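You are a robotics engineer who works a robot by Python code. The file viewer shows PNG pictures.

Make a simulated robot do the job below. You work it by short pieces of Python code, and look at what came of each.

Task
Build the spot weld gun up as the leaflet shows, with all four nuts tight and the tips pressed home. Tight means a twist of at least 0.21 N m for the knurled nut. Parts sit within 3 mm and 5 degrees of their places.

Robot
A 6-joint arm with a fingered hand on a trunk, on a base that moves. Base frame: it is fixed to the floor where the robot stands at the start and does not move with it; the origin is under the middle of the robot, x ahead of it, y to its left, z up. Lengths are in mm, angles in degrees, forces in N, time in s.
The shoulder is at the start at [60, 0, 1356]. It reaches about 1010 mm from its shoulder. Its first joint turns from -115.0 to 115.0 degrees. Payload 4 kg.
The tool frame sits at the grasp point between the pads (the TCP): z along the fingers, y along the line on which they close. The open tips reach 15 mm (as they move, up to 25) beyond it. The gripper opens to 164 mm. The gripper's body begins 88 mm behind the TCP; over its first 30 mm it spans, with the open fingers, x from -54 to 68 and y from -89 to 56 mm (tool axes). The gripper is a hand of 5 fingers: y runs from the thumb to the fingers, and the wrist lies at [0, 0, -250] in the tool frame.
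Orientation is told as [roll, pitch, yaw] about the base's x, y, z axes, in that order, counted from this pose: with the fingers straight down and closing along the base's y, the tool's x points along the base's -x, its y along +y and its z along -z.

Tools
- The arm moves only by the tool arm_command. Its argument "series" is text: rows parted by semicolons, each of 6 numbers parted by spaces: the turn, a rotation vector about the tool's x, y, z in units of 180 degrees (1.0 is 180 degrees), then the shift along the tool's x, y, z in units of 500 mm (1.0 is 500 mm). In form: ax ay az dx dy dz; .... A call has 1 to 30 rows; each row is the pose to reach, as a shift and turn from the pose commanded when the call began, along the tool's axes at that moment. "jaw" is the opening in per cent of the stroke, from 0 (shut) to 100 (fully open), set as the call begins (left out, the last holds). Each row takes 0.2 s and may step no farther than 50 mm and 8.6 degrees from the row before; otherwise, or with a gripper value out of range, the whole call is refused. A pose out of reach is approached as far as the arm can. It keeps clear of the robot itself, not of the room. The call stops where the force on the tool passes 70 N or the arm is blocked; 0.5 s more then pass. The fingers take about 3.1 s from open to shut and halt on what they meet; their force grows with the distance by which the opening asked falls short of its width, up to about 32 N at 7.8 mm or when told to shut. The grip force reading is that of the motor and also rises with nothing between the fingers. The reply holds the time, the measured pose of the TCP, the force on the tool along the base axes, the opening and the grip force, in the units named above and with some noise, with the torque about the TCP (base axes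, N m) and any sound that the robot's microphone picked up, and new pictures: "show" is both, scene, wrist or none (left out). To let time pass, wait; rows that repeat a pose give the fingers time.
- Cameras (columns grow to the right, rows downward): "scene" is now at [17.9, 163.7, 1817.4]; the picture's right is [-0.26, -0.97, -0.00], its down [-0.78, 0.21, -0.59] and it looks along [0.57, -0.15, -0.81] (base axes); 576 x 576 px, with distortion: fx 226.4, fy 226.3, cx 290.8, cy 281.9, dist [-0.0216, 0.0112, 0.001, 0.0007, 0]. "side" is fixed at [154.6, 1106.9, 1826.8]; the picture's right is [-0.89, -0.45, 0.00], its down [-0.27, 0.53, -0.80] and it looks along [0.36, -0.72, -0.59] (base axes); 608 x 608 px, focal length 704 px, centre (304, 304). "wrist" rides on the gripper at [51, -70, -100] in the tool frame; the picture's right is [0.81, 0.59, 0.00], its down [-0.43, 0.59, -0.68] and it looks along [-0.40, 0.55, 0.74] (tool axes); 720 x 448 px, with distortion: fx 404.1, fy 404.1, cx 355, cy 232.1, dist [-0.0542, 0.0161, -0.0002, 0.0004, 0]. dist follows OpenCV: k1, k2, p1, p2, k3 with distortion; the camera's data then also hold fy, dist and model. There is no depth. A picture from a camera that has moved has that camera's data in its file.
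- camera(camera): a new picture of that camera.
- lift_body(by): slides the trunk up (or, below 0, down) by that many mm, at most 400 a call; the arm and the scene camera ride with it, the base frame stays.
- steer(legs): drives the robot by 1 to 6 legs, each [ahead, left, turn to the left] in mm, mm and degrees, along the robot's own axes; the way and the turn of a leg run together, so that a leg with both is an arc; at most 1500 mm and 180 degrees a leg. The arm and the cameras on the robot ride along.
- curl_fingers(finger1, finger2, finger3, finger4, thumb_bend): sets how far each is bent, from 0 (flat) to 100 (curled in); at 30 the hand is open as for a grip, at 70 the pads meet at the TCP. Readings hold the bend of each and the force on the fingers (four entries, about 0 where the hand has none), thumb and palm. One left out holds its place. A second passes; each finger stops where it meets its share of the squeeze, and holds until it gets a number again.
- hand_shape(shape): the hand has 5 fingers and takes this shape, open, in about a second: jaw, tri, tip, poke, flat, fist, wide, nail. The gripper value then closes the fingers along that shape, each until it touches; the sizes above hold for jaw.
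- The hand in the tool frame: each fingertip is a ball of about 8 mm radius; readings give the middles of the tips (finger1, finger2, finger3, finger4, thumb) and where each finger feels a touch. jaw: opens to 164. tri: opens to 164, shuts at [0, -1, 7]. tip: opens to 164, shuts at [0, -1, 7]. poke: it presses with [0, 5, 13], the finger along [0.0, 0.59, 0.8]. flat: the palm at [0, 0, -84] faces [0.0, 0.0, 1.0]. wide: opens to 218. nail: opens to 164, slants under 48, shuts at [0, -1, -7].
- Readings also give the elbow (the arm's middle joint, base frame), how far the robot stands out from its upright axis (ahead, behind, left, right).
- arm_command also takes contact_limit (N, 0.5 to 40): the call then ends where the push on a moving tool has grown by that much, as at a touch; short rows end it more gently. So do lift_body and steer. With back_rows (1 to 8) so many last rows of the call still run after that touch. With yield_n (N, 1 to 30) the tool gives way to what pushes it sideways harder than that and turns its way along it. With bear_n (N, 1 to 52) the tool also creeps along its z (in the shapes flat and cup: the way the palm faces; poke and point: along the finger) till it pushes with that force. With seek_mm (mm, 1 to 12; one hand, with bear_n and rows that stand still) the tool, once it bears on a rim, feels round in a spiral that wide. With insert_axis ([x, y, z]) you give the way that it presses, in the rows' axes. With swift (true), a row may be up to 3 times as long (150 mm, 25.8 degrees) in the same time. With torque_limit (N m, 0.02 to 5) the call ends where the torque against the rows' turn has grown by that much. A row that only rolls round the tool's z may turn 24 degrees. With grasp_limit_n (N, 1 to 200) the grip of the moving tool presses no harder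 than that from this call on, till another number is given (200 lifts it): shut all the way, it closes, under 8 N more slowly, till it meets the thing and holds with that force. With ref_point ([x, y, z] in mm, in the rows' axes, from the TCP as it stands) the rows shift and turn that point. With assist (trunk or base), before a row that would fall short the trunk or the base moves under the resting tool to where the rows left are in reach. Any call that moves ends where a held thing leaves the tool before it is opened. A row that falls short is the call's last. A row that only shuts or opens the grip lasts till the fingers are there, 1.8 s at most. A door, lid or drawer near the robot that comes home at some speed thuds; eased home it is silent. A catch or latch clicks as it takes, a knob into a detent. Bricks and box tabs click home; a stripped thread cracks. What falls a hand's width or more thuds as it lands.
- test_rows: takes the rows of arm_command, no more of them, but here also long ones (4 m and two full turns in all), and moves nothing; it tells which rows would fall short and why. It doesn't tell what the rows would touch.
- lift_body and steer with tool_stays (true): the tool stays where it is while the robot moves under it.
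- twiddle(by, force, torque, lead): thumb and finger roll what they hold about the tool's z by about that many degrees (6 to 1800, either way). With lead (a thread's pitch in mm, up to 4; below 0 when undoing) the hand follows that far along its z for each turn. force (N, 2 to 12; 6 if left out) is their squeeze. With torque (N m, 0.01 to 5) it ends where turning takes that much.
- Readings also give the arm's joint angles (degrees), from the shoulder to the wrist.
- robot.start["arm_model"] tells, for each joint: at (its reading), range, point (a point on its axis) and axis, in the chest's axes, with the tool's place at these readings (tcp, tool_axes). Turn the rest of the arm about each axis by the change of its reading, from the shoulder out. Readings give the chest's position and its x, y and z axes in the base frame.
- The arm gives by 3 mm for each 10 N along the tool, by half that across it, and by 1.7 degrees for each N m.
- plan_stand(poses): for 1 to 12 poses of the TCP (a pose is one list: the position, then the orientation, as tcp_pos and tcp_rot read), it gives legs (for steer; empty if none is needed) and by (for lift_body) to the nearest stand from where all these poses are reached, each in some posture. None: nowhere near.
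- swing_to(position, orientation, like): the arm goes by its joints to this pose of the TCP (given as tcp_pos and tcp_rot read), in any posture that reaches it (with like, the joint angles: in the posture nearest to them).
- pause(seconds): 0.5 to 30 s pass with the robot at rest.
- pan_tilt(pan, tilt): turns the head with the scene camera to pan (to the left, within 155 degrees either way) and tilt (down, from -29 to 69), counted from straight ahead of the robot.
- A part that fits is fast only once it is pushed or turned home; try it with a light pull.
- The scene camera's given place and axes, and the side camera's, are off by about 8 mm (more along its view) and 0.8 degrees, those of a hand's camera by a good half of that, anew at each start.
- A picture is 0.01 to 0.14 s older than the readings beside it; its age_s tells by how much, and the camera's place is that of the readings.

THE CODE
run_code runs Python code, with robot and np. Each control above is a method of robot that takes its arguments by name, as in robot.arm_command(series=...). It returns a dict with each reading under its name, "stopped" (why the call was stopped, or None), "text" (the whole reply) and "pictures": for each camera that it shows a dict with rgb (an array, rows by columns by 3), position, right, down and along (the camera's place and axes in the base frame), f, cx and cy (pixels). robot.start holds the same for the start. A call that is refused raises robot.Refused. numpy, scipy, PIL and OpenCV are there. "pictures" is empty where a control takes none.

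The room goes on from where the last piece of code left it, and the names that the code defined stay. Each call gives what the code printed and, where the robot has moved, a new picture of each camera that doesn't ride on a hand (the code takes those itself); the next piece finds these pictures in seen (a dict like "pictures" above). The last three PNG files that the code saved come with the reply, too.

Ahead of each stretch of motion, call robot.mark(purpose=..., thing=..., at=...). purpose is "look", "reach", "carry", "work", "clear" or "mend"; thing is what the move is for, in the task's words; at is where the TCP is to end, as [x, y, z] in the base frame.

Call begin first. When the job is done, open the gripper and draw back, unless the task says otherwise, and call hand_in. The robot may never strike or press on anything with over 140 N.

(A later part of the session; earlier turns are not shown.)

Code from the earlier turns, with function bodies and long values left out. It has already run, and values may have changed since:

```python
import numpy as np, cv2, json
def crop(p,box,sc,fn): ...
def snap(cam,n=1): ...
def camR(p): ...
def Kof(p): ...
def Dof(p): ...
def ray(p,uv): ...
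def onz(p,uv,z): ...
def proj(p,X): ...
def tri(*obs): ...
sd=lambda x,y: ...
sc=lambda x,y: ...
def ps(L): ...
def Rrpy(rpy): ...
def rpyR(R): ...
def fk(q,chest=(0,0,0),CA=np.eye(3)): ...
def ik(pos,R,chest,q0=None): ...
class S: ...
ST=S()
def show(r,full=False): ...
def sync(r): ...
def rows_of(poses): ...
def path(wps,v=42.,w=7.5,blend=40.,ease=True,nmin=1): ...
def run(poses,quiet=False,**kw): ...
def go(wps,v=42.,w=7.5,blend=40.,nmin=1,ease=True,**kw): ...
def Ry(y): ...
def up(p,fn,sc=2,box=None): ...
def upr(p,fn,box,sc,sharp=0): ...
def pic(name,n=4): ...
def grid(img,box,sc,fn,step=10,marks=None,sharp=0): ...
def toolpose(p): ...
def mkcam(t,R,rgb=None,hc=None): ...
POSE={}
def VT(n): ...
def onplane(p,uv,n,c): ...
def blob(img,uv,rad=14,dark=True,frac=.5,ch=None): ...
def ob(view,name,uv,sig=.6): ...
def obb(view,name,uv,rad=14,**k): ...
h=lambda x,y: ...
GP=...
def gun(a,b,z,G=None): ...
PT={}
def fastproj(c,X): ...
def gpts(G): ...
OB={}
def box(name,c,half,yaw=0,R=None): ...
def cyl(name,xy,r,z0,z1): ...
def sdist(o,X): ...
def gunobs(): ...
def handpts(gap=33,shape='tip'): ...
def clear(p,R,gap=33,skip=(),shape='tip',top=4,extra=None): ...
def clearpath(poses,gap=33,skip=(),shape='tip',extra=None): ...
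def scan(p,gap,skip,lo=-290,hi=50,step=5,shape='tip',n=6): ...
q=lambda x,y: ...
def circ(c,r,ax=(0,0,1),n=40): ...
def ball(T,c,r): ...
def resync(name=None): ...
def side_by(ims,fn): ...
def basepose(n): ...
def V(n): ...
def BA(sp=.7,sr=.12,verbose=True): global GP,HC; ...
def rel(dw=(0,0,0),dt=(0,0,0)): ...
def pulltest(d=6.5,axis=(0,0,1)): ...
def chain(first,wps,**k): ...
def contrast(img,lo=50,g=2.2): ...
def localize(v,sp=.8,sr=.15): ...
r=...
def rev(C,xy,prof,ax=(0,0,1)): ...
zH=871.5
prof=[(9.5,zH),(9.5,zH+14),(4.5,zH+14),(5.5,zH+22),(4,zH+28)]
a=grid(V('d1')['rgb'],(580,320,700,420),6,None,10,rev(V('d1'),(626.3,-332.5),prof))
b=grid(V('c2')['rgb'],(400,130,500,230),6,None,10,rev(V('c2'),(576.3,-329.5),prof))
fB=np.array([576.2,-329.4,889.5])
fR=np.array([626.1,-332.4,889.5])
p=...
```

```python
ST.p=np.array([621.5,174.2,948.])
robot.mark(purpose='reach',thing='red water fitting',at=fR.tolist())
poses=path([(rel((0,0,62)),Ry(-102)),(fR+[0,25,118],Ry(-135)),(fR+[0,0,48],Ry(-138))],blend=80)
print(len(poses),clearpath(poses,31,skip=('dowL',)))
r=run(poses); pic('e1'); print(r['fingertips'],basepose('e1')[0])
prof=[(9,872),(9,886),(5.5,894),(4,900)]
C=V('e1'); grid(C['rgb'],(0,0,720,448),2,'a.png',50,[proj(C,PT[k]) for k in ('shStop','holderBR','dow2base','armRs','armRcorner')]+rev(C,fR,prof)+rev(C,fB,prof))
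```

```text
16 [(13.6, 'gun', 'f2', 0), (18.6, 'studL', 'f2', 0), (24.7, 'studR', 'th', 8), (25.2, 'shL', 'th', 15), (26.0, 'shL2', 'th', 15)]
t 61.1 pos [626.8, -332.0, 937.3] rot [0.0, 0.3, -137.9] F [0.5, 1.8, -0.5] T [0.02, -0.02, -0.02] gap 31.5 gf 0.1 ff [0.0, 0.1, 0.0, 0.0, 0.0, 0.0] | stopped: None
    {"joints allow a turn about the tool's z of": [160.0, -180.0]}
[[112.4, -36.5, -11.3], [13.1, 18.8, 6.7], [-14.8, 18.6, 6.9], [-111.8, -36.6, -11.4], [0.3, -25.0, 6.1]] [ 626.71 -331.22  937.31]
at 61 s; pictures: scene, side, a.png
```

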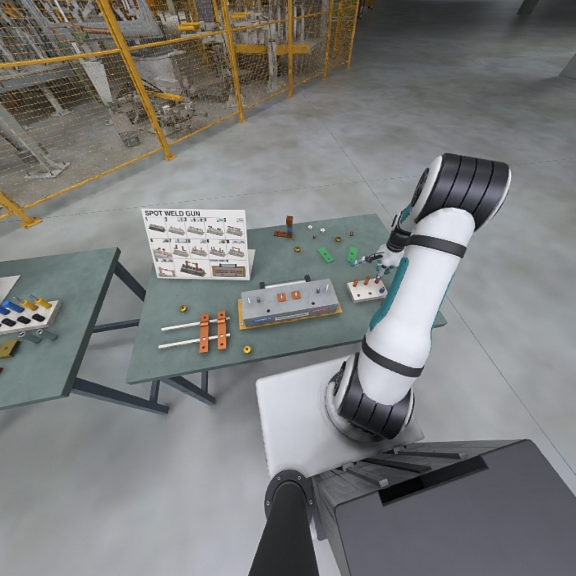

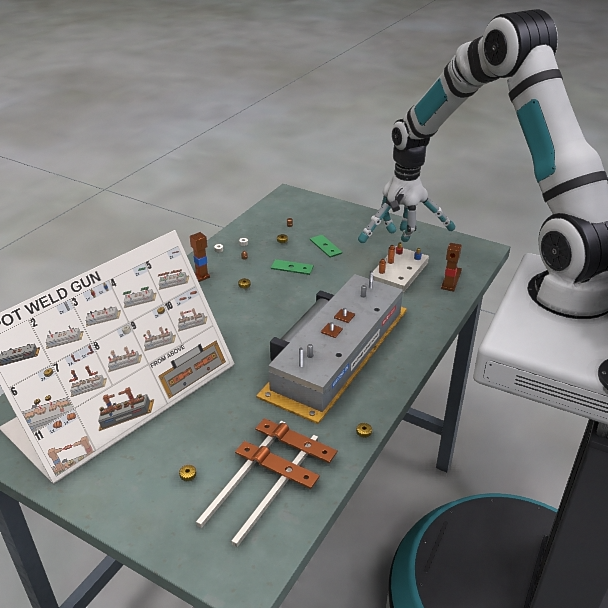

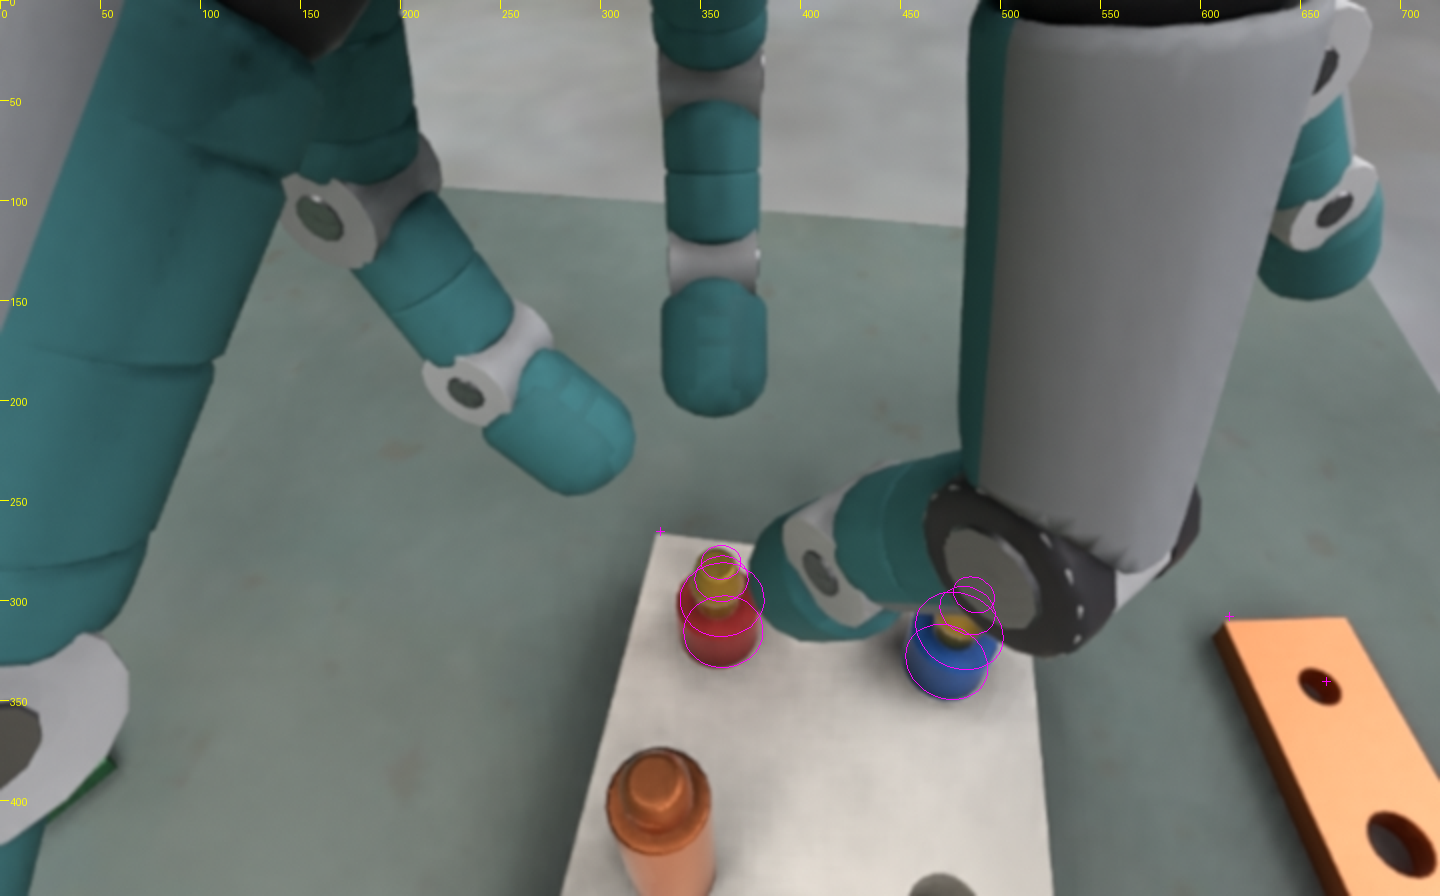

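```python
ob('e1','holderBR',h(657,533)); ob('e1','armRcorner',h(1226,620)); obb('e1','armRs',h(1320,686),18); obb('e1','armRb',h(1402,845),22) if False else ob('e1','armRb',h(1402,845),.7)
ob('w0','armRb',(200+1085/4,819/4)); ob('e1','fitRtop',h(717,563)); ob('e1','shLtop',h(653,779))
BA(verbose=False); print(PT['fitRtop'],PT['armRb'],PT['armRs'])
t,R=POSE['e1']; print(t,'in tool',R.T@(PT['fitRtop']-t))
ST.p=t.copy(); g=PT['fitRtop'].copy(); g[2]=889.5
poses=path([(g+[0,0,28],ST.R),(g,ST.R)],v=18,blend=16)
r=run(poses,contact_limit=5); pic('e2')
assert r['stopped'] is None
r=run([(ST.p,ST.R)],jaw=0,grasp_limit_n=25); pic('e3'); print(r['fingertips'])
side_by([grid(V(n)['rgb'],(260,150,460,330),3.5,None,20) for n in('e2','e3')],'a.png')
```

```text
e1 armRs [659.99 343.42] [14.5 23.7] [-0.01  0.42]
cost 45.9 n 156 HC [-0.59 -3.69  0.05 -0.2   0.29  0.34] +- [0.68 0.65 3.96 0.1  0.07 0.09]
{'x': 614.8, 'y': 59.12, 'z': 923.55, 'yaw': -3.36, 'hole': 114.73, 'fit': 84.76, 'fitb': 47.16, 'stud': 149.48, 'studz': 44.05, 'si': 27.98, 'siz': 22.01, 'L': 179.24, 'W': 59.82, 'bL': 192.57, 'bW': 50.05, 'bz': -62.19, 'pL': 204.4, 'pW': 69.17, 'pz': -66.53, 'pad': 15.59, 'padz': 4.37, 'boff': -4.78, 'padb': 16.82, 'poff': 0.23} [0.57 0.67 3.99 0.08]
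large: {('b1', 'padLBL'): [0.1, -1.9], ('b1', 'padLFR'): [0.2, 2.0], ('b2', 'padLFR'): [-1.8, -0.8], ('b2', 'padRFL'): [-0.8, 1.5]}
[ 626.03 -332.08  900.67] [ 479.67 -303.17  858.25] [ 483.59 -338.18  858.1 ]
[ 626.15 -331.36  937.49] in tool [-0.75  0.49 36.82]
t 63.4 pos [627.4, -333.7, 889.7] rot [-0.1, 0.3, -137.9] F [-0.4, 0.2, 0.6] T [0.0, -0.01, -0.02] gap 31.5 gf 0.0 ff [0.0, 0.0, 0.0, 0.0, 0.0, 0.1] | stopped: None
    {"joints allow a turn about the tool's z of": [160.0, -180.0]}
t 64.7 pos [627.2, -333.9, 889.6] rot [-0.1, 0.3, -137.9] F [0.2, -0.9, 0.1] T [-0.03, -0.02, -0.02] gap 12.9 gf 17.4 ff [0.0, 10.4, 11.0, 0.0, 16.8, 0.0] | stopped: None
    {'mean force': [0.15, -0.58, 0.19], 'touch': [None, [5.1, 7.3, 5.6], [-4.5, 5.7, 6.9], None, [1.4, -10.1, 5.8]], "joints allow a turn about the tool's z of": [160.0, -180.0]}
[[109.8, -35.7, -8.2], [7.8, 10.1, 5.7], [-8.4, 11.7, 5.9], [-108.4, -35.5, -8.1], [-0.4, -13.8, 6.5]]
at 65 s; pictures: scene, side, a.png
```

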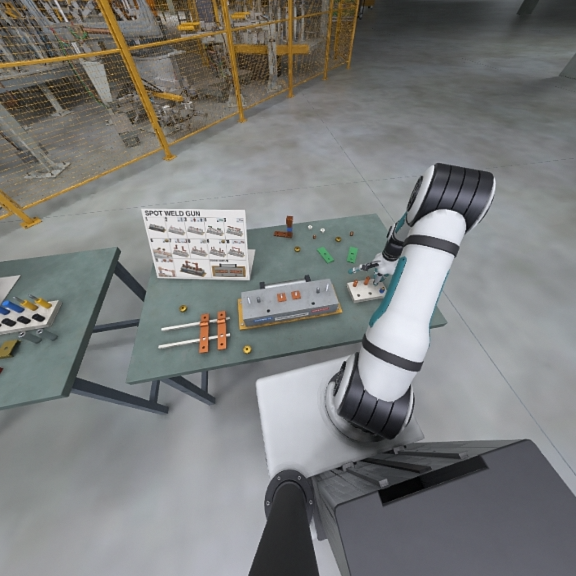

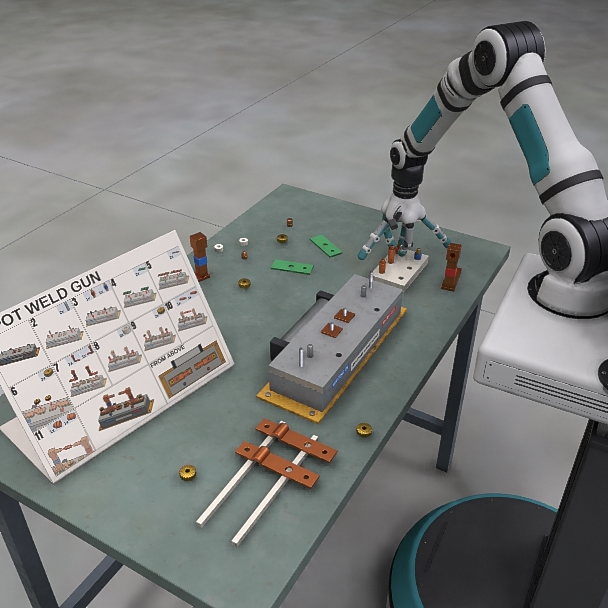

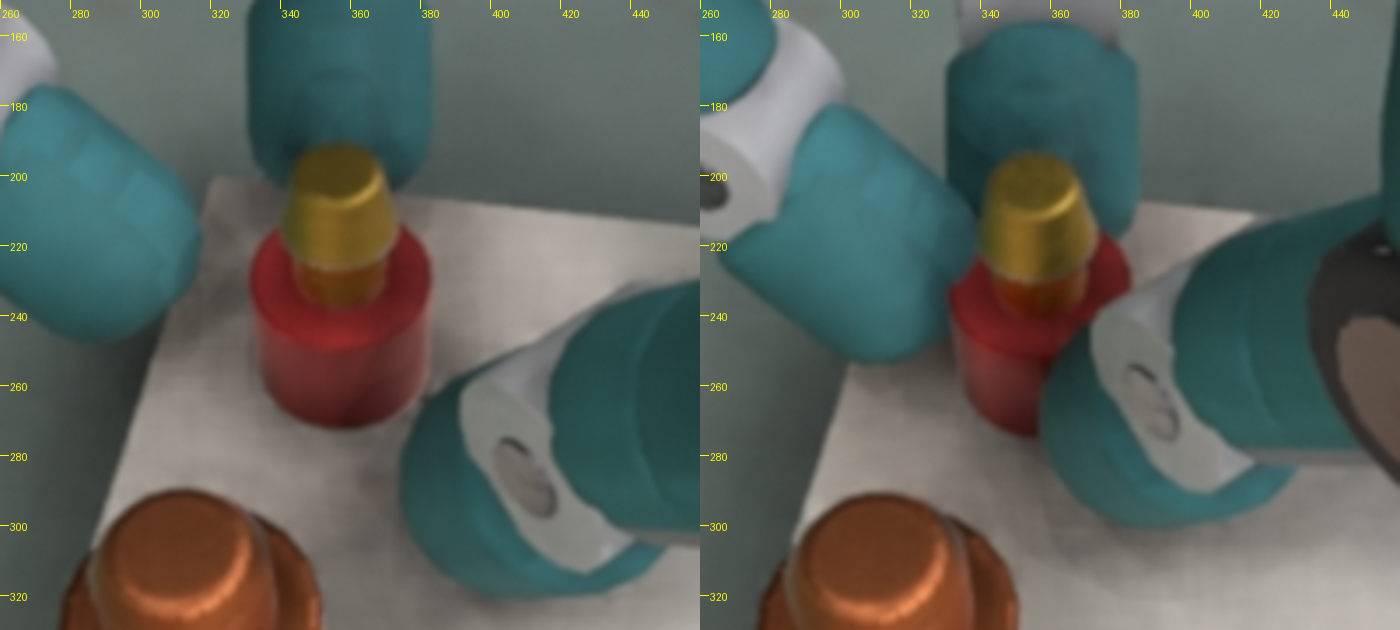

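```python
del OB['fitR'],OB['fitR2']
hr=PT['holeRed'].copy()
robot.mark(purpose='carry',thing='red water fitting',at=[hr[0],hr[1],hr[2]+17])
heldF=np.array([[0,0,10,9],[0,0,22,6],[0,0,30,6]],float)
p0=ST.p.copy()
poses=chain(path([(p0+[0,0,26],ST.R)],v=13,ease=False),[(p0+[-5,10,125],Ry(-136)),(hr+[0,-30,95],Ry(-122)),(hr+[0,0,72],Ry(-120)),(hr+[0,0,48],Ry(-120))],blend=60)
print(len(poses),clearpath(poses,16,extra=heldF,skip=('holder','table')))
r=run(poses); pic('e4')
C=V('e4'); grid(C['rgb'],(0,0,720,448),2,'b.png',50,[proj(C,PT[k]) for k in ('holeRed','studR','topFR','topBR','padRFR','padRBR','plFR','boltFR')])
T=VT('e4');grid(contrast(C['rgb'],30,1.8),(310,180,410,330),7,'a.png',10,[proj(T,circ((0,0,-11),4)),proj(T,circ((0,0,17.5),9)),proj(T,circ((0,0,31),6))])
```

```text
14 [(12.2, 'gun', 'held', 13), (17.9, 'shL', 'th', 0), (20.0, 'fitB', 'th', 0), (20.3, 'fitB2', 'th', 0), (21.4, 'shL2', 'th', 0)]
t 68.8 pos [562.9, -24.1, 975.0] rot [0.2, 0.3, -120.1] F [-0.2, -0.6, 0.1] T [0.05, 0.02, 0.01] gap 15.1 gf 25.7 ff [0.0, 14.3, 13.6, 0.0, 22.2, 0.0] | stopped: None
    {'touch': [None, [5.2, 7.1, 5.5], [-5.1, 6.0, 5.9], None, [1.5, -9.1, 5.7]], "joints allow a turn about the tool's z of": [140.0, -190.0]}
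at 69 s; pictures: scene, side, b.png, a.png
```

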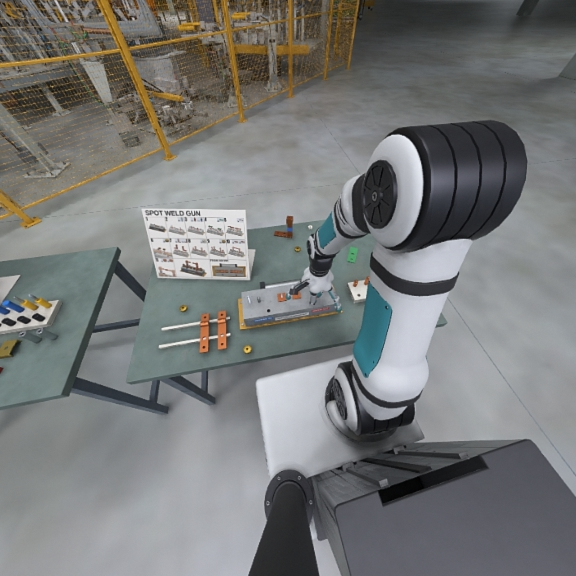

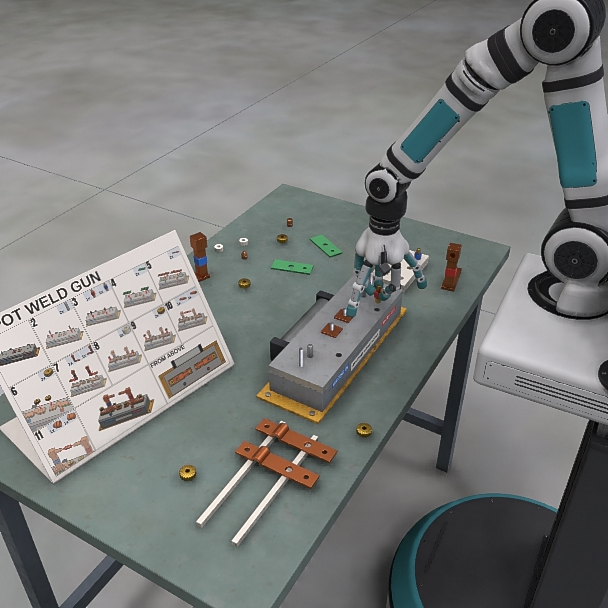

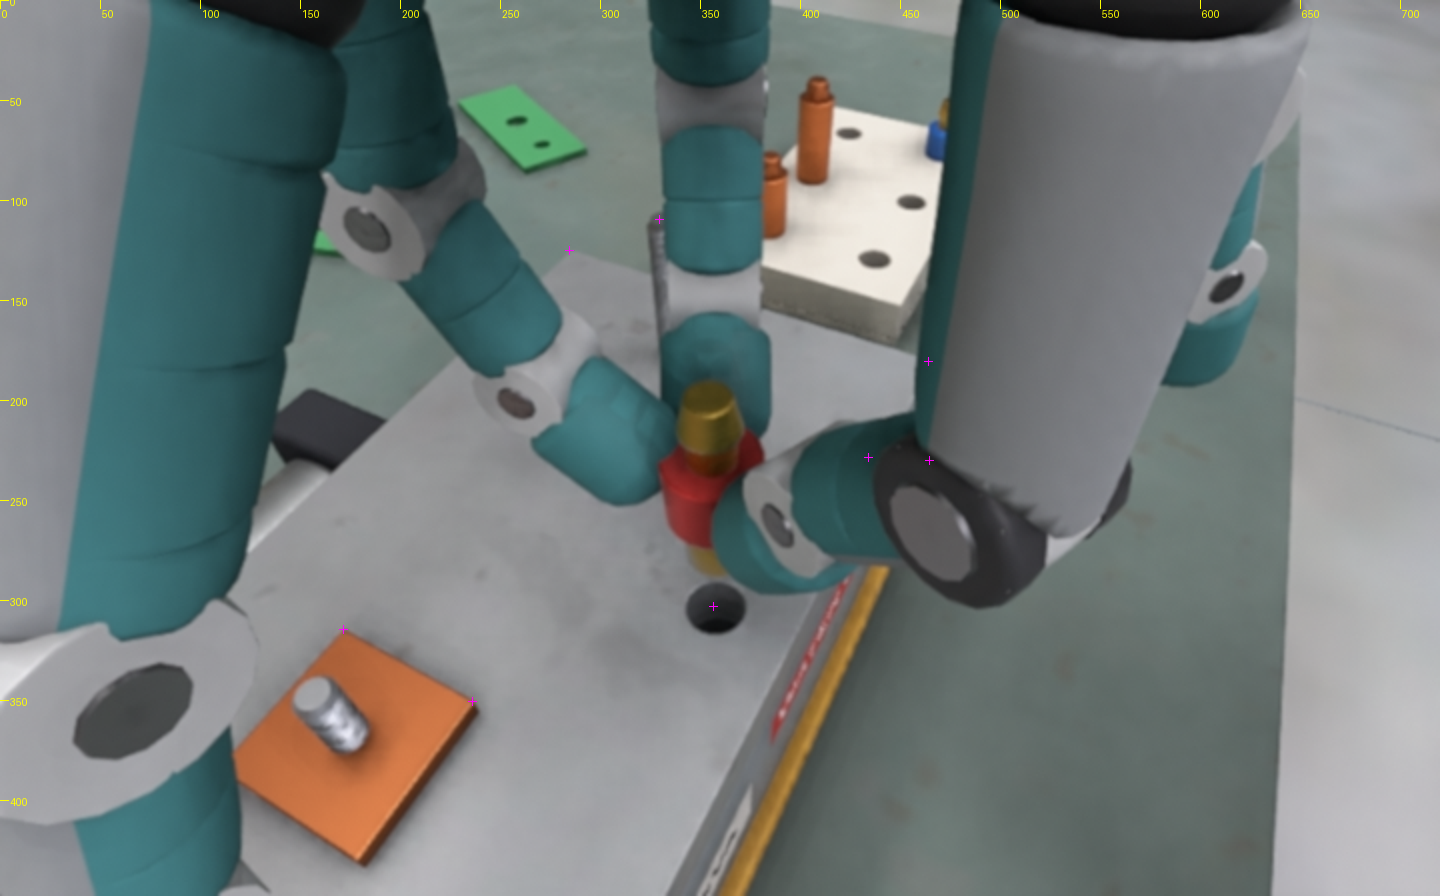

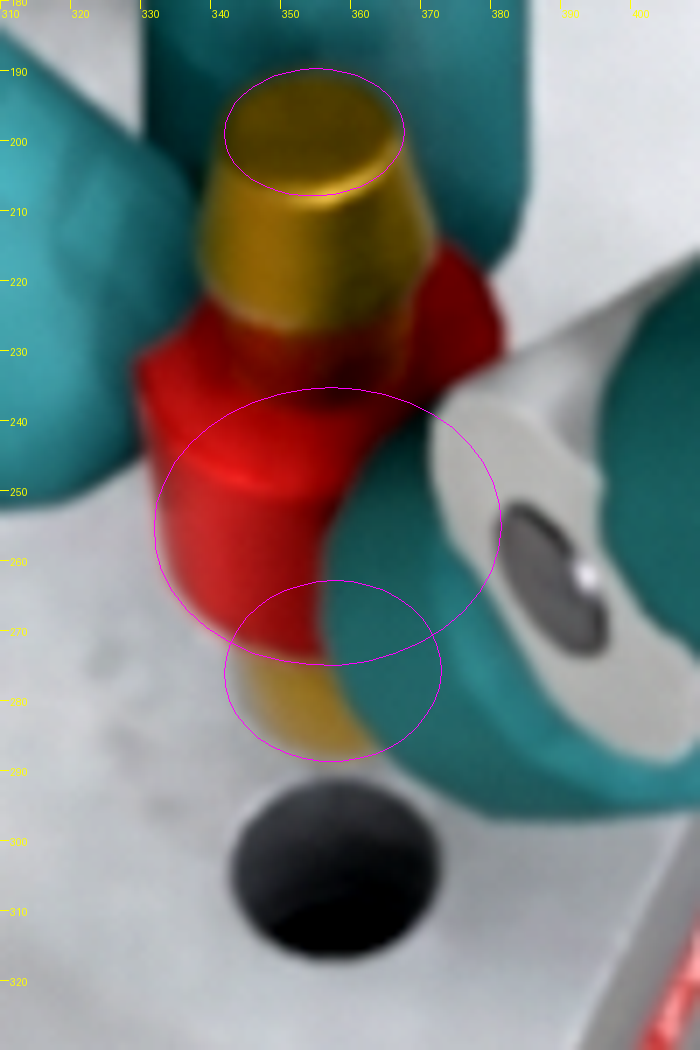

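```python
obb('e4','holeRed',h(716,608),22)
for n,uv in dict(topBR=(570,253),padRBR=(344,629),padRFR=(477,706),padRFL=(362,858),studiR=(315,692),shLtop=(819,81),shStop=(772,157)).items(): ob('e4',n,h(*uv),.8)
for n,uv in dict(dow1base=(874,259),dow2base=(911,202),g2big=(517,121),g2small=(542,144)).items(): obb('e4',n,h(*uv),11 if n[0]=='d' else 7)
t,R=localize('e4'); e=R.T@(PT['holeRed']-t); print('hole in tool',e)
def insert(t,exy,z_above,z_end,z_in,bear=16,seek=3,thing=''):
    ST.p=t.copy(); p1=rel(dt=(exy[0],exy[1],0)); p1[2]=z_above; p2=p1.copy(); p2[2]=z_end
    r=go([(p1,ST.R),(p2,ST.R)],v=5,blend=4,contact_limit=6)
    robot.mark(purpose='work',thing=thing,at=p2.tolist())
    r=run([(ST.p,ST.R)]*4,bear_n=bear,seek_mm=seek)
    return r
r=insert(t,e[:2],958,941,950,thing='red water fitting'); pic('e5')
grid(contrast(V('e5')['rgb'],30,1.8),(280,170,440,330),6,'a.png',10)
```

```text
e4 holeRed [358.27 304.42] [25.5 29.7] [0.27 0.42]
e4 dow1base [437.44 129.85] [ 8.5 15.5] [0.44 0.35]
e4 dow2base [455.86 101.33] [ 6.9 13.8] [0.36 0.33]
e4 g2big [258.64  60.46] [ 4.1 10.6] [ 0.14 -0.04]
e4 g2small [271.15  72.3 ] [3.6 8. ] [0.15 0.3 ]
e4 corr [ 0.69 -0.07  0.13  0.08  0.02  0.02] res {'holeRed': [0.0, -0.3], 'topBR': [0.5, -0.9], 'padRBR': [1.2, 1.2], 'padRFR': [-0.7, -1.3], 'padRFL': [-0.7, 0.4], 'studiR': [0.2, 0.9], 'shStop': [-0.8, -0.1], 'dow1base': [-0.3, 0.5], 'dow2base': [0.3, -0.2]}
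  pose [562.7  -23.61 974.98] [   0.09    0.37 -120.09]
hole in tool [ 0.46 -0.48 51.44]
t 70.6 pos [563.2, -23.8, 953.8] rot [0.2, 0.2, -120.1] F [0.8, -0.2, -0.1] T [-0.04, -0.03, 0.0] gap 15.2 gf 25.3 ff [0.1, 14.9, 14.5, 0.1, 22.2, 0.0] | stopped: stopped in row 7: the force on the tool changed by as much as was asked; the commanded pose now lies on the row's line, as far along as the tool got
    {'touch': [None, [5.3, 7.8, 6.3], [-5.6, 6.0, 7.1], None, [0.3, -8.2, 4.8]], "joints allow a turn about the tool's z of": [140.0, -200.0], 'stopped in row 7': "the force on the tool changed by as much as was asked; the commanded pose now lies on the row's line, as far along as the tool got"}
t 74.7 pos [562.3, -24.4, 939.7] rot [0.3, 0.3, -120.1] F [-0.5, -0.4, 4.7] T [-0.01, 0.01, -0.01] gap 15.8 gf 25.5 ff [0.1, 15.5, 15.7, 0.0, 25.3, 0.0] | stopped: stopped in row 4: it sank and bears again, or is held from two sides; the commanded pose is now the measured one
    {'mean force': [1.45, -1.95, 4.5], 'touch': [None, [5.1, 7.2, 5.4], [-4.4, 5.9, 6.8], None, [0.8, -10.4, 5.5]], "joints allow a turn about the tool's z of": [140.0, -200.0], 'the tool went since the first touch': [0.5, -0.6, -1.0], 'heard': 'snap', 'stopped in row 4': 'it sank and bears again, or is held from two sides; the commanded pose is now the measured one'}
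at 75 s; pictures: scene, side, a.png
```

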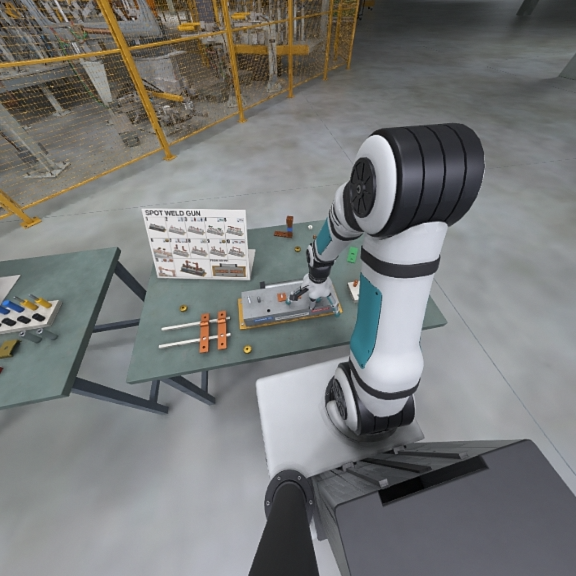

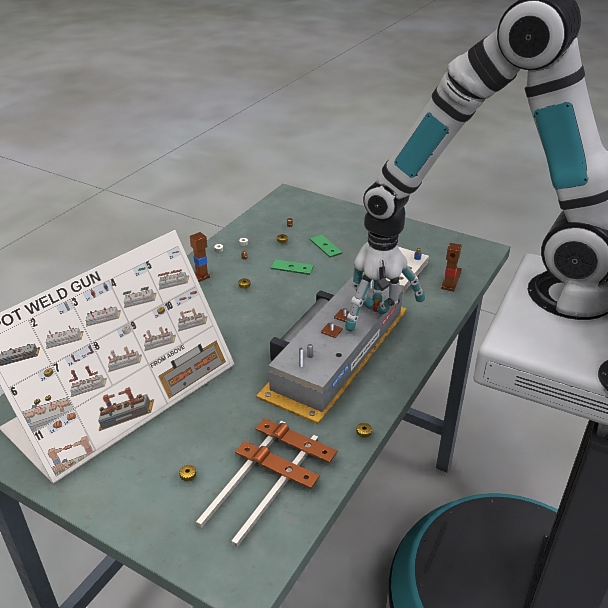

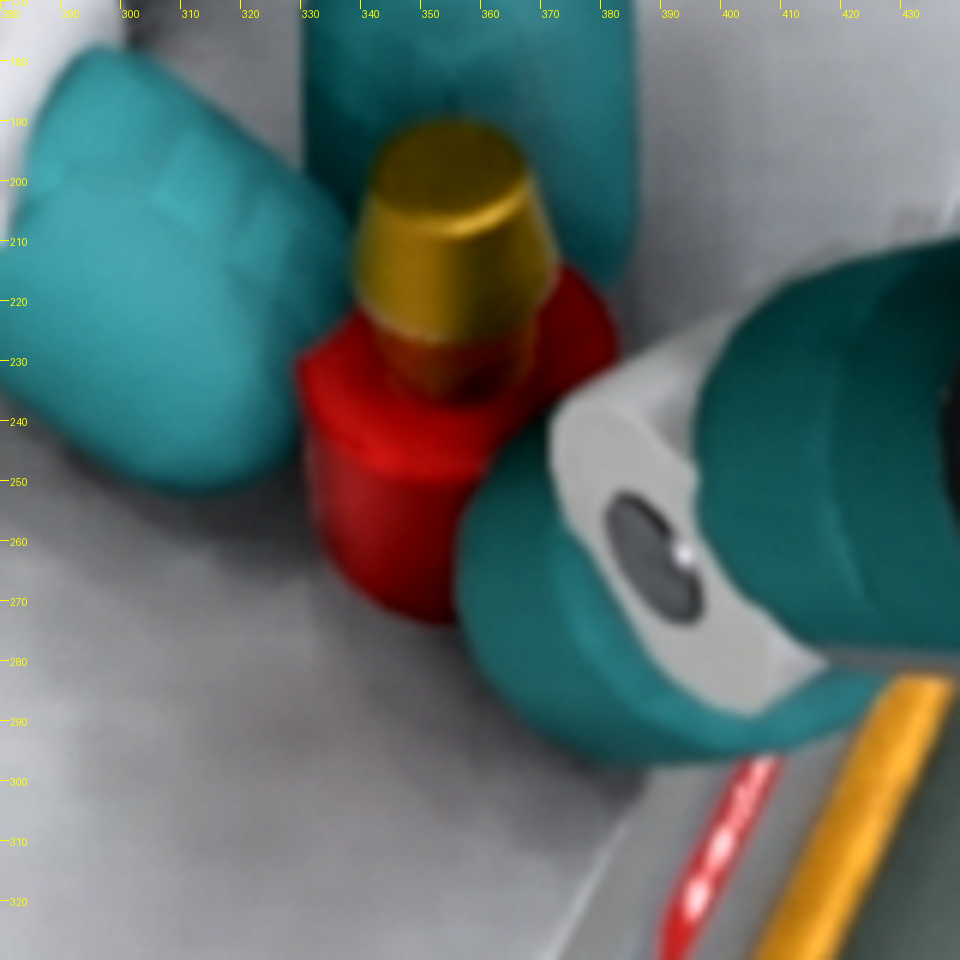

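```python
def pullrelease(d,jaw,thing,at,axis=(0,0,1)):
    a=np.array(axis,float)
    p=rel(a*d); r=run([(p,ST.R)]*3); f=np.array(r['mean force'])@a
    if f>-2:
        p=rel(a*1.8); r=run([(p,ST.R)]*3); f=np.array(r['mean force'])@a
    assert f<-2,'did not hold'
    robot.mark(purpose='clear',thing=thing,at=list(map(float,at)))
    return run([(ST.p,ST.R)],jaw=jaw)
r=pullrelease(4,19,'red water fitting',[562,-24,1010])
cyl('fitRg',PT['holeRed'],9,GP['z'],GP['z']+14);cyl('fitRg2',PT['holeRed'],5.5,GP['z'],GP['z']+29)
ST.p=np.array([562.5,-23.3,941.5])
robot.mark(purpose='reach',thing='blue water fitting',at=fB.tolist())
poses=path([(rel((0,0,68)),Ry(-120)),(fB+[0,25,125],Ry(-115)),(fB+[0,0,48],Ry(-113))],blend=80)
print(len(poses),clearpath(poses,31,skip=('fitRg','fitRg2')))
r=run(poses); pic('f1'); print(r['fingertips'],basepose('f1')[0])
C=V('f1'); grid(C['rgb'],(0,0,720,448),2,'a.png',50,[proj(C,PT[k]) for k in ('holderBR','dow2base','armRs','armRcorner')]+rev(C,fB,prof))
```

```text
t 75.3 pos [564.5, -24.4, 940.8] rot [0.0, 0.2, -120.1] F [-3.1, 1.5, -6.9] T [0.01, -0.02, 0.04] gap 15.3 gf 24.6 ff [0.0, 13.6, 13.4, 0.0, 23.7, 0.1] | stopped: None
    {'mean force': [-2.23, 1.06, -6.23], 'touch': [None, [5.3, 7.0, 5.7], [-4.6, 5.6, 6.3], None, [1.3, -10.0, 4.7]], "joints allow a turn about the tool's z of": [140.0, -200.0]}
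t 77.7 pos [564.1, -24.4, 940.7] rot [0.1, 0.3, -120.0] F [0.0, 0.8, -0.1] T [-0.01, 0.0, 0.01] gap 32.1 gf 0.1 ff [0.0, 0.1, 0.0, 0.0, 0.0, 0.1] | stopped: None
    {'mean force': [0.27, -0.25, -0.1], "joints allow a turn about the tool's z of": [140.0, -200.0]}
11 [(7.8, 'gun', 'f3', 0), (17.2, 'dowR', 'f3', 0), (17.9, 'studR', 'f3', 0), (19.0, 'studiL', 'f1', 0), (26.9, 'fitB2', 'th', 10)]
t 80.9 pos [576.9, -331.1, 937.8] rot [0.1, -0.1, -113.3] F [-0.5, -0.3, -0.2] T [0.0, 0.01, -0.05] gap 31.8 gf 0.0 ff [0.1, 0.1, 0.0, 0.0, 0.0, 0.0] | stopped: None
    {"joints allow a turn about the tool's z of": [190.0, -150.0]}
[[112.8, -36.3, -11.0], [14.1, 19.2, 6.7], [-13.1, 19.2, 5.9], [-114.0, -37.5, -11.0], [-0.3, -24.7, 7.4]] [ 576.57 -330.21  938.1 ]
at 81 s; pictures: scene, side, a.png
```

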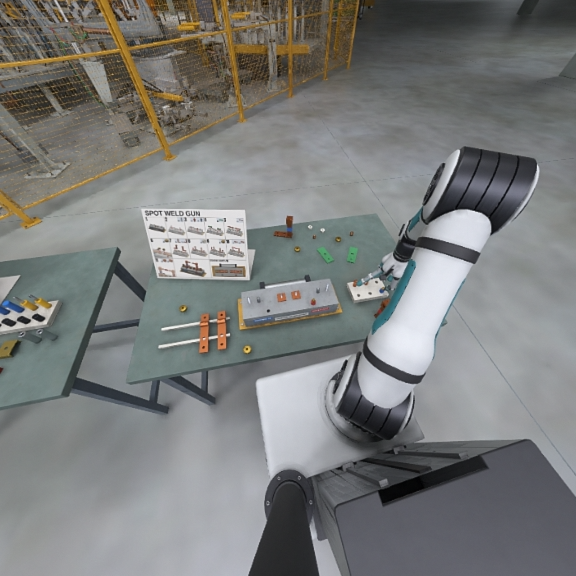

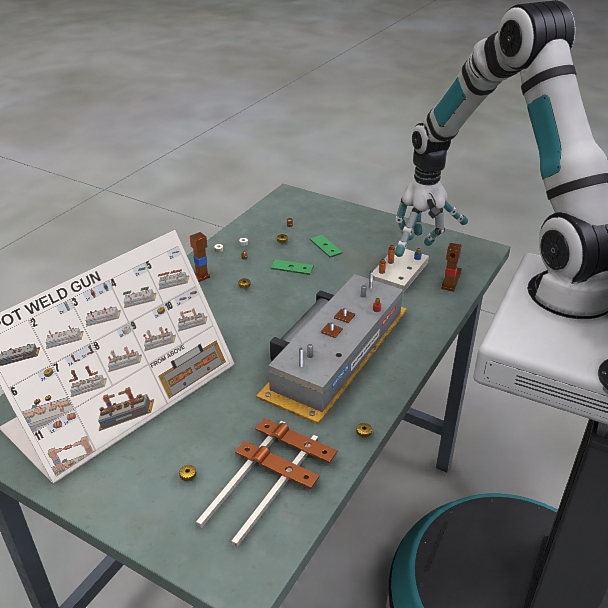

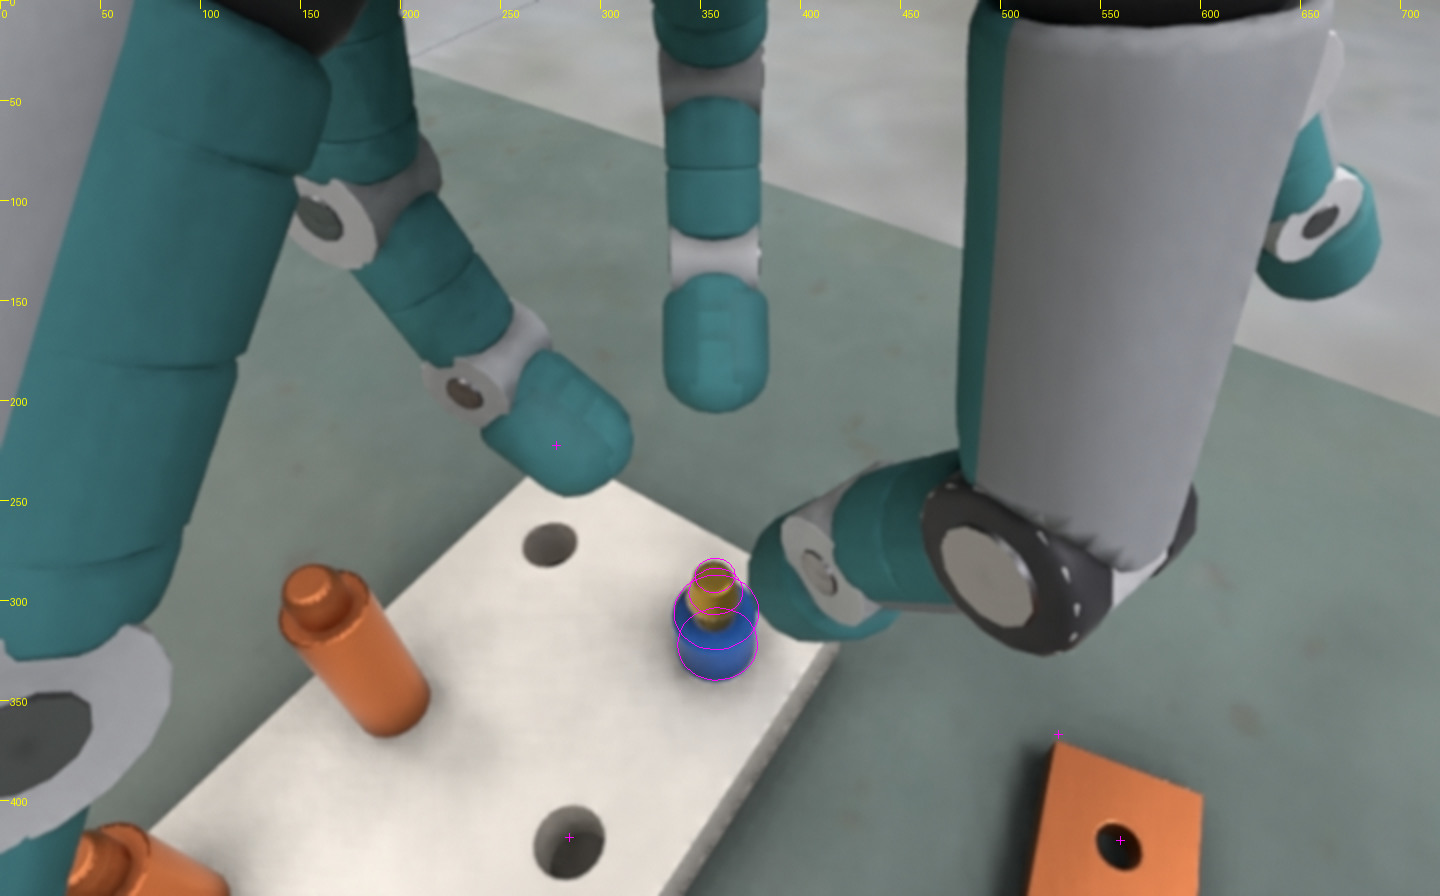

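```python
ob('f1','armRcorner',h(1057,741)); obb('f1','armRs',h(1119,846),18); ob('f1','dow2base',h(569,843)); ob('f1','shLtop',h(311,584)); ob('f1','fitBtop',h(714,576))
t,R=localize('f1'); g=onz(V('f1'),h(714,576),900.5); print(g)
ST.p=t.copy(); g[2]=889.3
r=go([(g+[0,0,28],ST.R),(g,ST.R)],v=18,blend=16,contact_limit=5)
assert r['stopped'] is None
r=run([(ST.p,ST.R)],jaw=0,grasp_limit_n=25); pic('f2')
assert 11<r['finger_gap']<18
del OB['fitB'],OB['fitB2']
hb=PT['holeBlue'].copy()
robot.mark(purpose='carry',thing='blue water fitting',at=[hb[0],hb[1],hb[2]+17])
p0=ST.p.copy()
poses=chain(path([(p0+[0,0,26],ST.R)],v=13,ease=False),[(p0+[-3,10,128],Ry(-114)),(hb+[0,-40,95],Ry(-126)),(hb+[0,0,72],Ry(-128)),(hb+[0,0,46],Ry(-128))],blend=60)
print(len(poses),clearpath(poses,16,extra=heldF,skip=('holder','table')))
r=run(poses); pic('f3')
C=V('f3'); grid(C['rgb'],(0,0,720,448),2,'b.png',50,[proj(C,PT[k]) for k in ('holeBlue','studL','topFR','topBR','padLFR','padLFL','studiL','studiR')])
T=VT('f3');grid(contrast(C['rgb'],30,1.8),(310,180,410,330),7,'a.png',10,[proj(T,circ((0,0,-11),4)),proj(T,circ((0,0,17.5),9)),proj(T,circ((0,0,31),6))])
```

```text
f1 armRs [559.6  423.57] [19.5 25.9] [0.1  0.57]
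f1 corr [ 0.36 -0.69  0.97 -0.05  0.03  0.07] res {'armRcorner': [0.1, -0.3], 'armRs': [0.0, -0.0], 'dow2base': [-0.2, 0.1]}
  pose [ 576.93 -330.9   939.07] [   0.03   -0.12 -113.2 ]
[ 576.81 -330.09  900.5 ]
t 83.4 pos [576.2, -328.6, 889.4] rot [0.0, -0.1, -113.3] F [0.0, 0.0, -0.8] T [0.01, 0.01, -0.02] gap 31.8 gf 0.1 ff [0.0, 0.0, 0.1, 0.1, 0.0, 0.0] | stopped: None
    {"joints allow a turn about the tool's z of": [190.0, -150.0]}
t 84.9 pos [576.4, -328.6, 889.4] rot [0.1, -0.1, -113.3] F [0.6, 0.7, -0.6] T [0.01, -0.04, 0.02] gap 13.1 gf 24.9 ff [0.0, 14.9, 15.6, 0.0, 23.6, 0.0] | stopped: None
    {'mean force': [0.34, -0.1, 0.29], 'touch': [None, [3.9, 6.5, 6.8], [-5.9, 7.8, 5.6], None, [-1.9, -8.7, 5.6]], "joints allow a turn about the tool's z of": [190.0, -150.0]}
17 [(10.2, 'gun', 'held', 16), (20.2, 'shL', 'f2', 0), (21.8, 'shL2', 'f2', 0), (28.8, 'studR', 'held', 10), (29.9, 'armR', 'th', 2)]
t 89.4 pos [572.9, 146.4, 969.4] rot [0.1, 0.0, -127.8] F [0.5, 1.8, 0.7] T [-0.02, -0.01, 0.0] gap 13.5 gf 24.6 ff [0.1, 13.6, 16.3, 0.0, 22.7, 0.0] | stopped: None
    {'touch': [None, [4.3, 7.4, 5.9], [-6.3, 8.0, 6.2], None, [-0.9, -8.0, 5.9]], "joints allow a turn about the tool's z of": [110.0, -230.0]}
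at 89 s; pictures: scene, side, b.png, a.png
```

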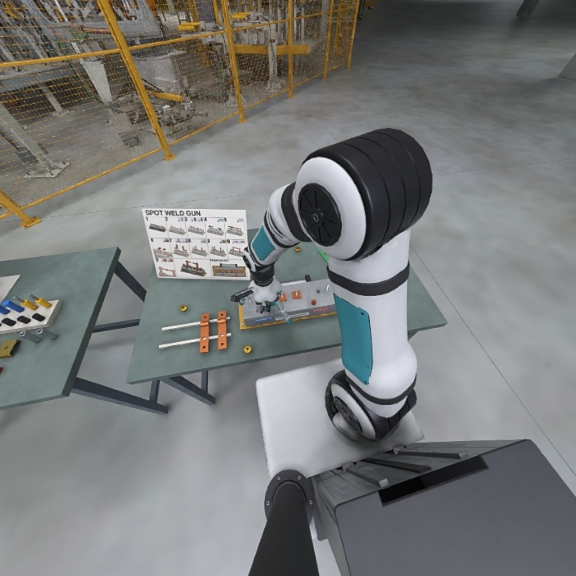

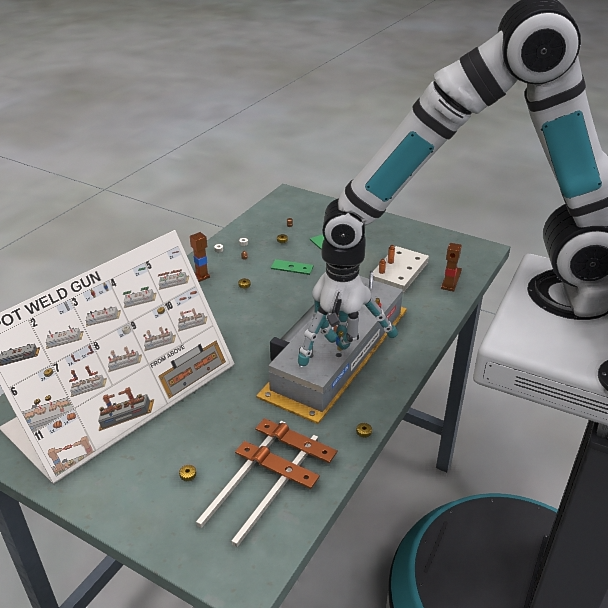

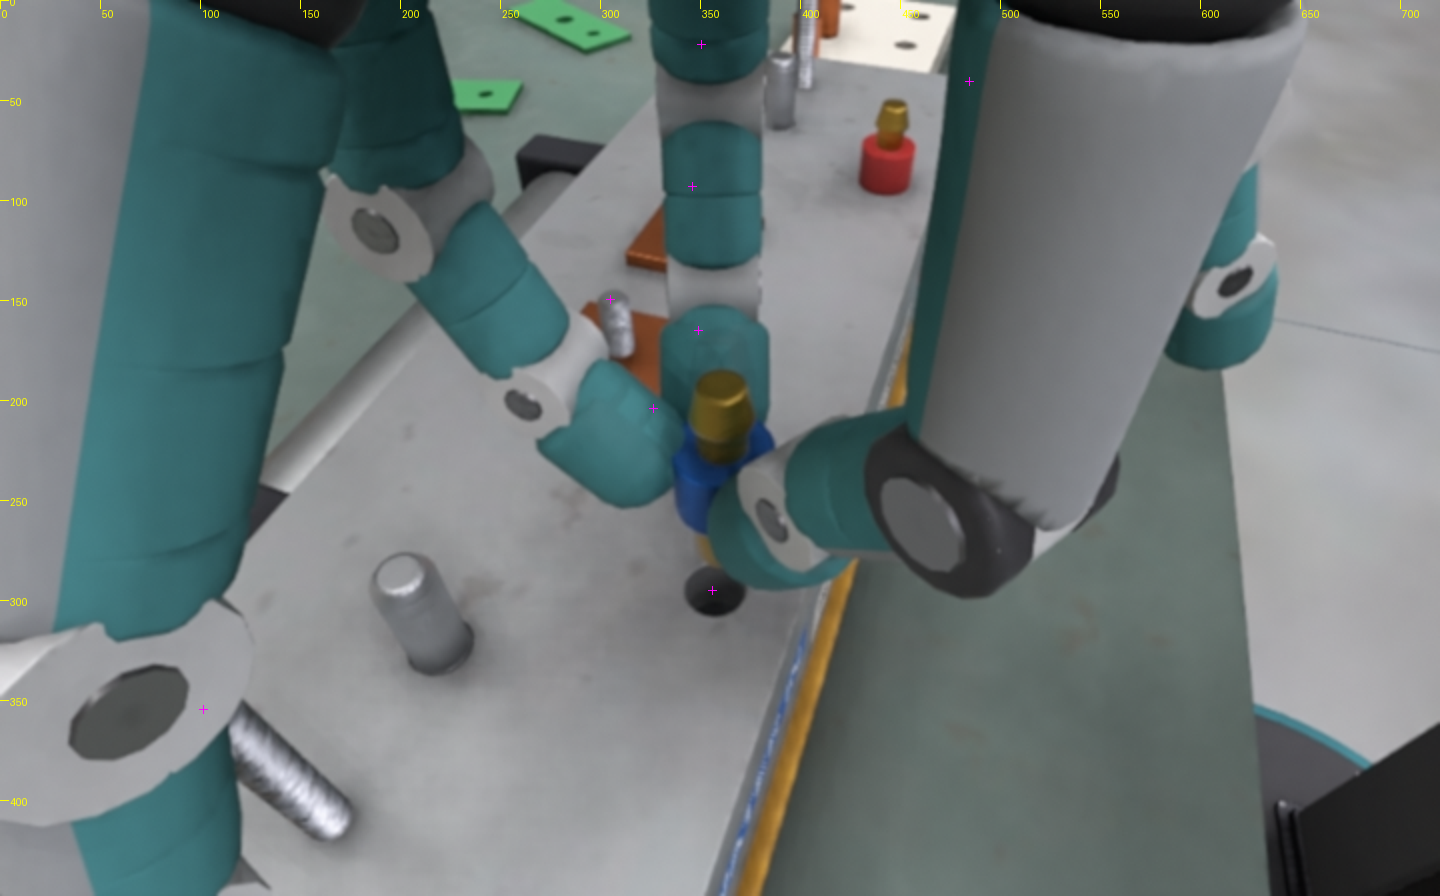

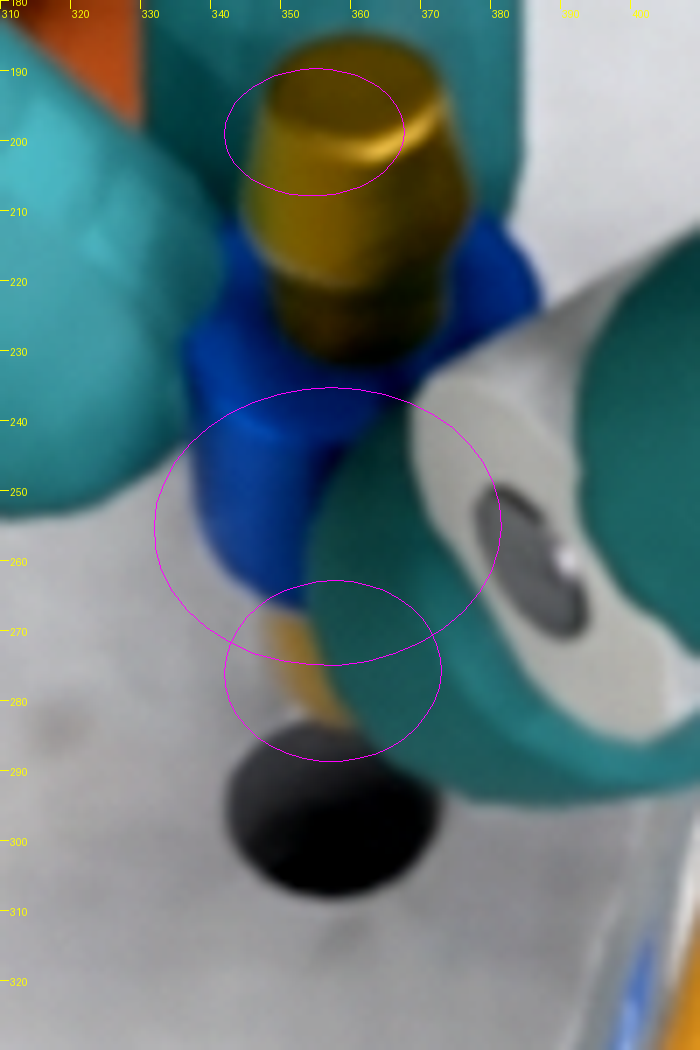

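```python
ob('f3','holeBlue',(357.6,295.4),.4)
for n,uv in dict(studiL=(614,299),dow1base=(905,45)).items(): ob('f3',n,h(*uv),.8)
for n,uv in dict(g1small=(486,94),g2big=(565,19),g2small=(593,33)).items(): obb('f3',n,h(*uv),6)
ob('f3','dowLtop',h(398,574)); ob('f3','dowRtop',h(781,58))
t,R=localize('f3'); e=R.T@(PT['holeBlue']-t); print('hole in tool',e)
r=insert(t,e[:2]-np.array([-2.2,.2]),957,941,950,thing='blue water fitting'); pic('f4')
grid(contrast(V('f4')['rgb'],30,1.8),(280,170,440,330),6,'a.png',10)
if r.get('heard'):
    r=pullrelease(4,19,'blue water fitting',[573,146,1010])
```

```text
f3 g1small [242.81  47.12] [3.4 7.5] [-0.19  0.12]
f3 g2big [282.43   9.86] [3.5 8.5] [-0.07  0.36]
f3 g2small [296.74  16.74] [3.1 6.9] [0.24 0.24]
f3 corr [ 0.58 -0.22 -0.39  0.24 -0.08 -0.04] res {'holeBlue': [0.1, 0.0], 'studiL': [-1.1, -0.3], 'dow1base': [-7.9, 16.7], 'g1small': [0.3, -0.2]}
  pose [572.46 146.23 968.87] [  -0.      0.16 -127.73]
hole in tool [ 0.23  0.02 45.32]
t 91.2 pos [573.8, 149.9, 942.1] rot [0.1, -0.1, -127.8] F [-0.9, -2.2, 1.2] T [-0.07, 0.01, 0.01] gap 13.6 gf 24.8 ff [0.0, 13.8, 17.7, 0.0, 22.0, 0.0] | stopped: None
    {'touch': [None, [2.8, 7.2, 5.8], [-5.6, 8.3, 6.2], None, [-0.9, -7.8, 5.0]], "joints allow a turn about the tool's z of": [110.0, -230.0]}
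t 93.2 pos [574.4, 149.6, 941.1] rot [0.3, -0.1, -127.8] F [-0.5, -0.3, 3.6] T [-0.01, -0.02, 0.01] gap 13.8 gf 24.8 ff [0.0, 14.4, 17.3, 0.1, 24.5, 0.0] | stopped: stopped in row 4: it sank and bears again, or is held from two sides; the commanded pose is now the measured one
    {'mean force': [-1.04, -2.18, 9.04], 'touch': [None, [4.3, 5.5, 6.4], [-7.0, 7.4, 6.2], None, [-0.7, -9.0, 5.5]], "joints allow a turn about the tool's z of": [110.0, -230.0], 'the tool went since the first touch': [-0.3, -0.6, -0.8], 'heard': 'snap', 'stopped in row 4': 'it sank and bears again, or is held from two sides; the commanded pose is now the measured one'}
t 94.0 pos [574.5, 149.5, 941.6] rot [0.2, -0.1, -127.8] F [-2.2, 0.4, -3.9] T [0.04, 0.01, -0.02] gap 13.6 gf 24.7 ff [0.0, 13.1, 15.8, 0.0, 23.1, 0.0] | stopped: None
    {'mean force': [-2.04, -0.17, -4.55], 'touch': [None, [3.6, 5.4, 6.3], [-5.7, 8.0, 5.5], None, [-1.9, -8.9, 6.1]], "joints allow a turn about the tool's z of": [110.0, -230.0]}
t 96.0 pos [573.8, 149.6, 940.2] rot [0.3, 0.0, -127.8] F [0.9, 0.1, 0.1] T [0.0, 0.02, 0.05] gap 30.8 gf 0.1 ff [0.0, 0.1, 0.1, 0.0, 0.0, 0.0] | stopped: None
    {'mean force': [-0.16, -0.43, -0.29], "joints allow a turn about the tool's z of": [110.0, -230.0]}
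at 96 s; pictures: scene, side, a.png
```

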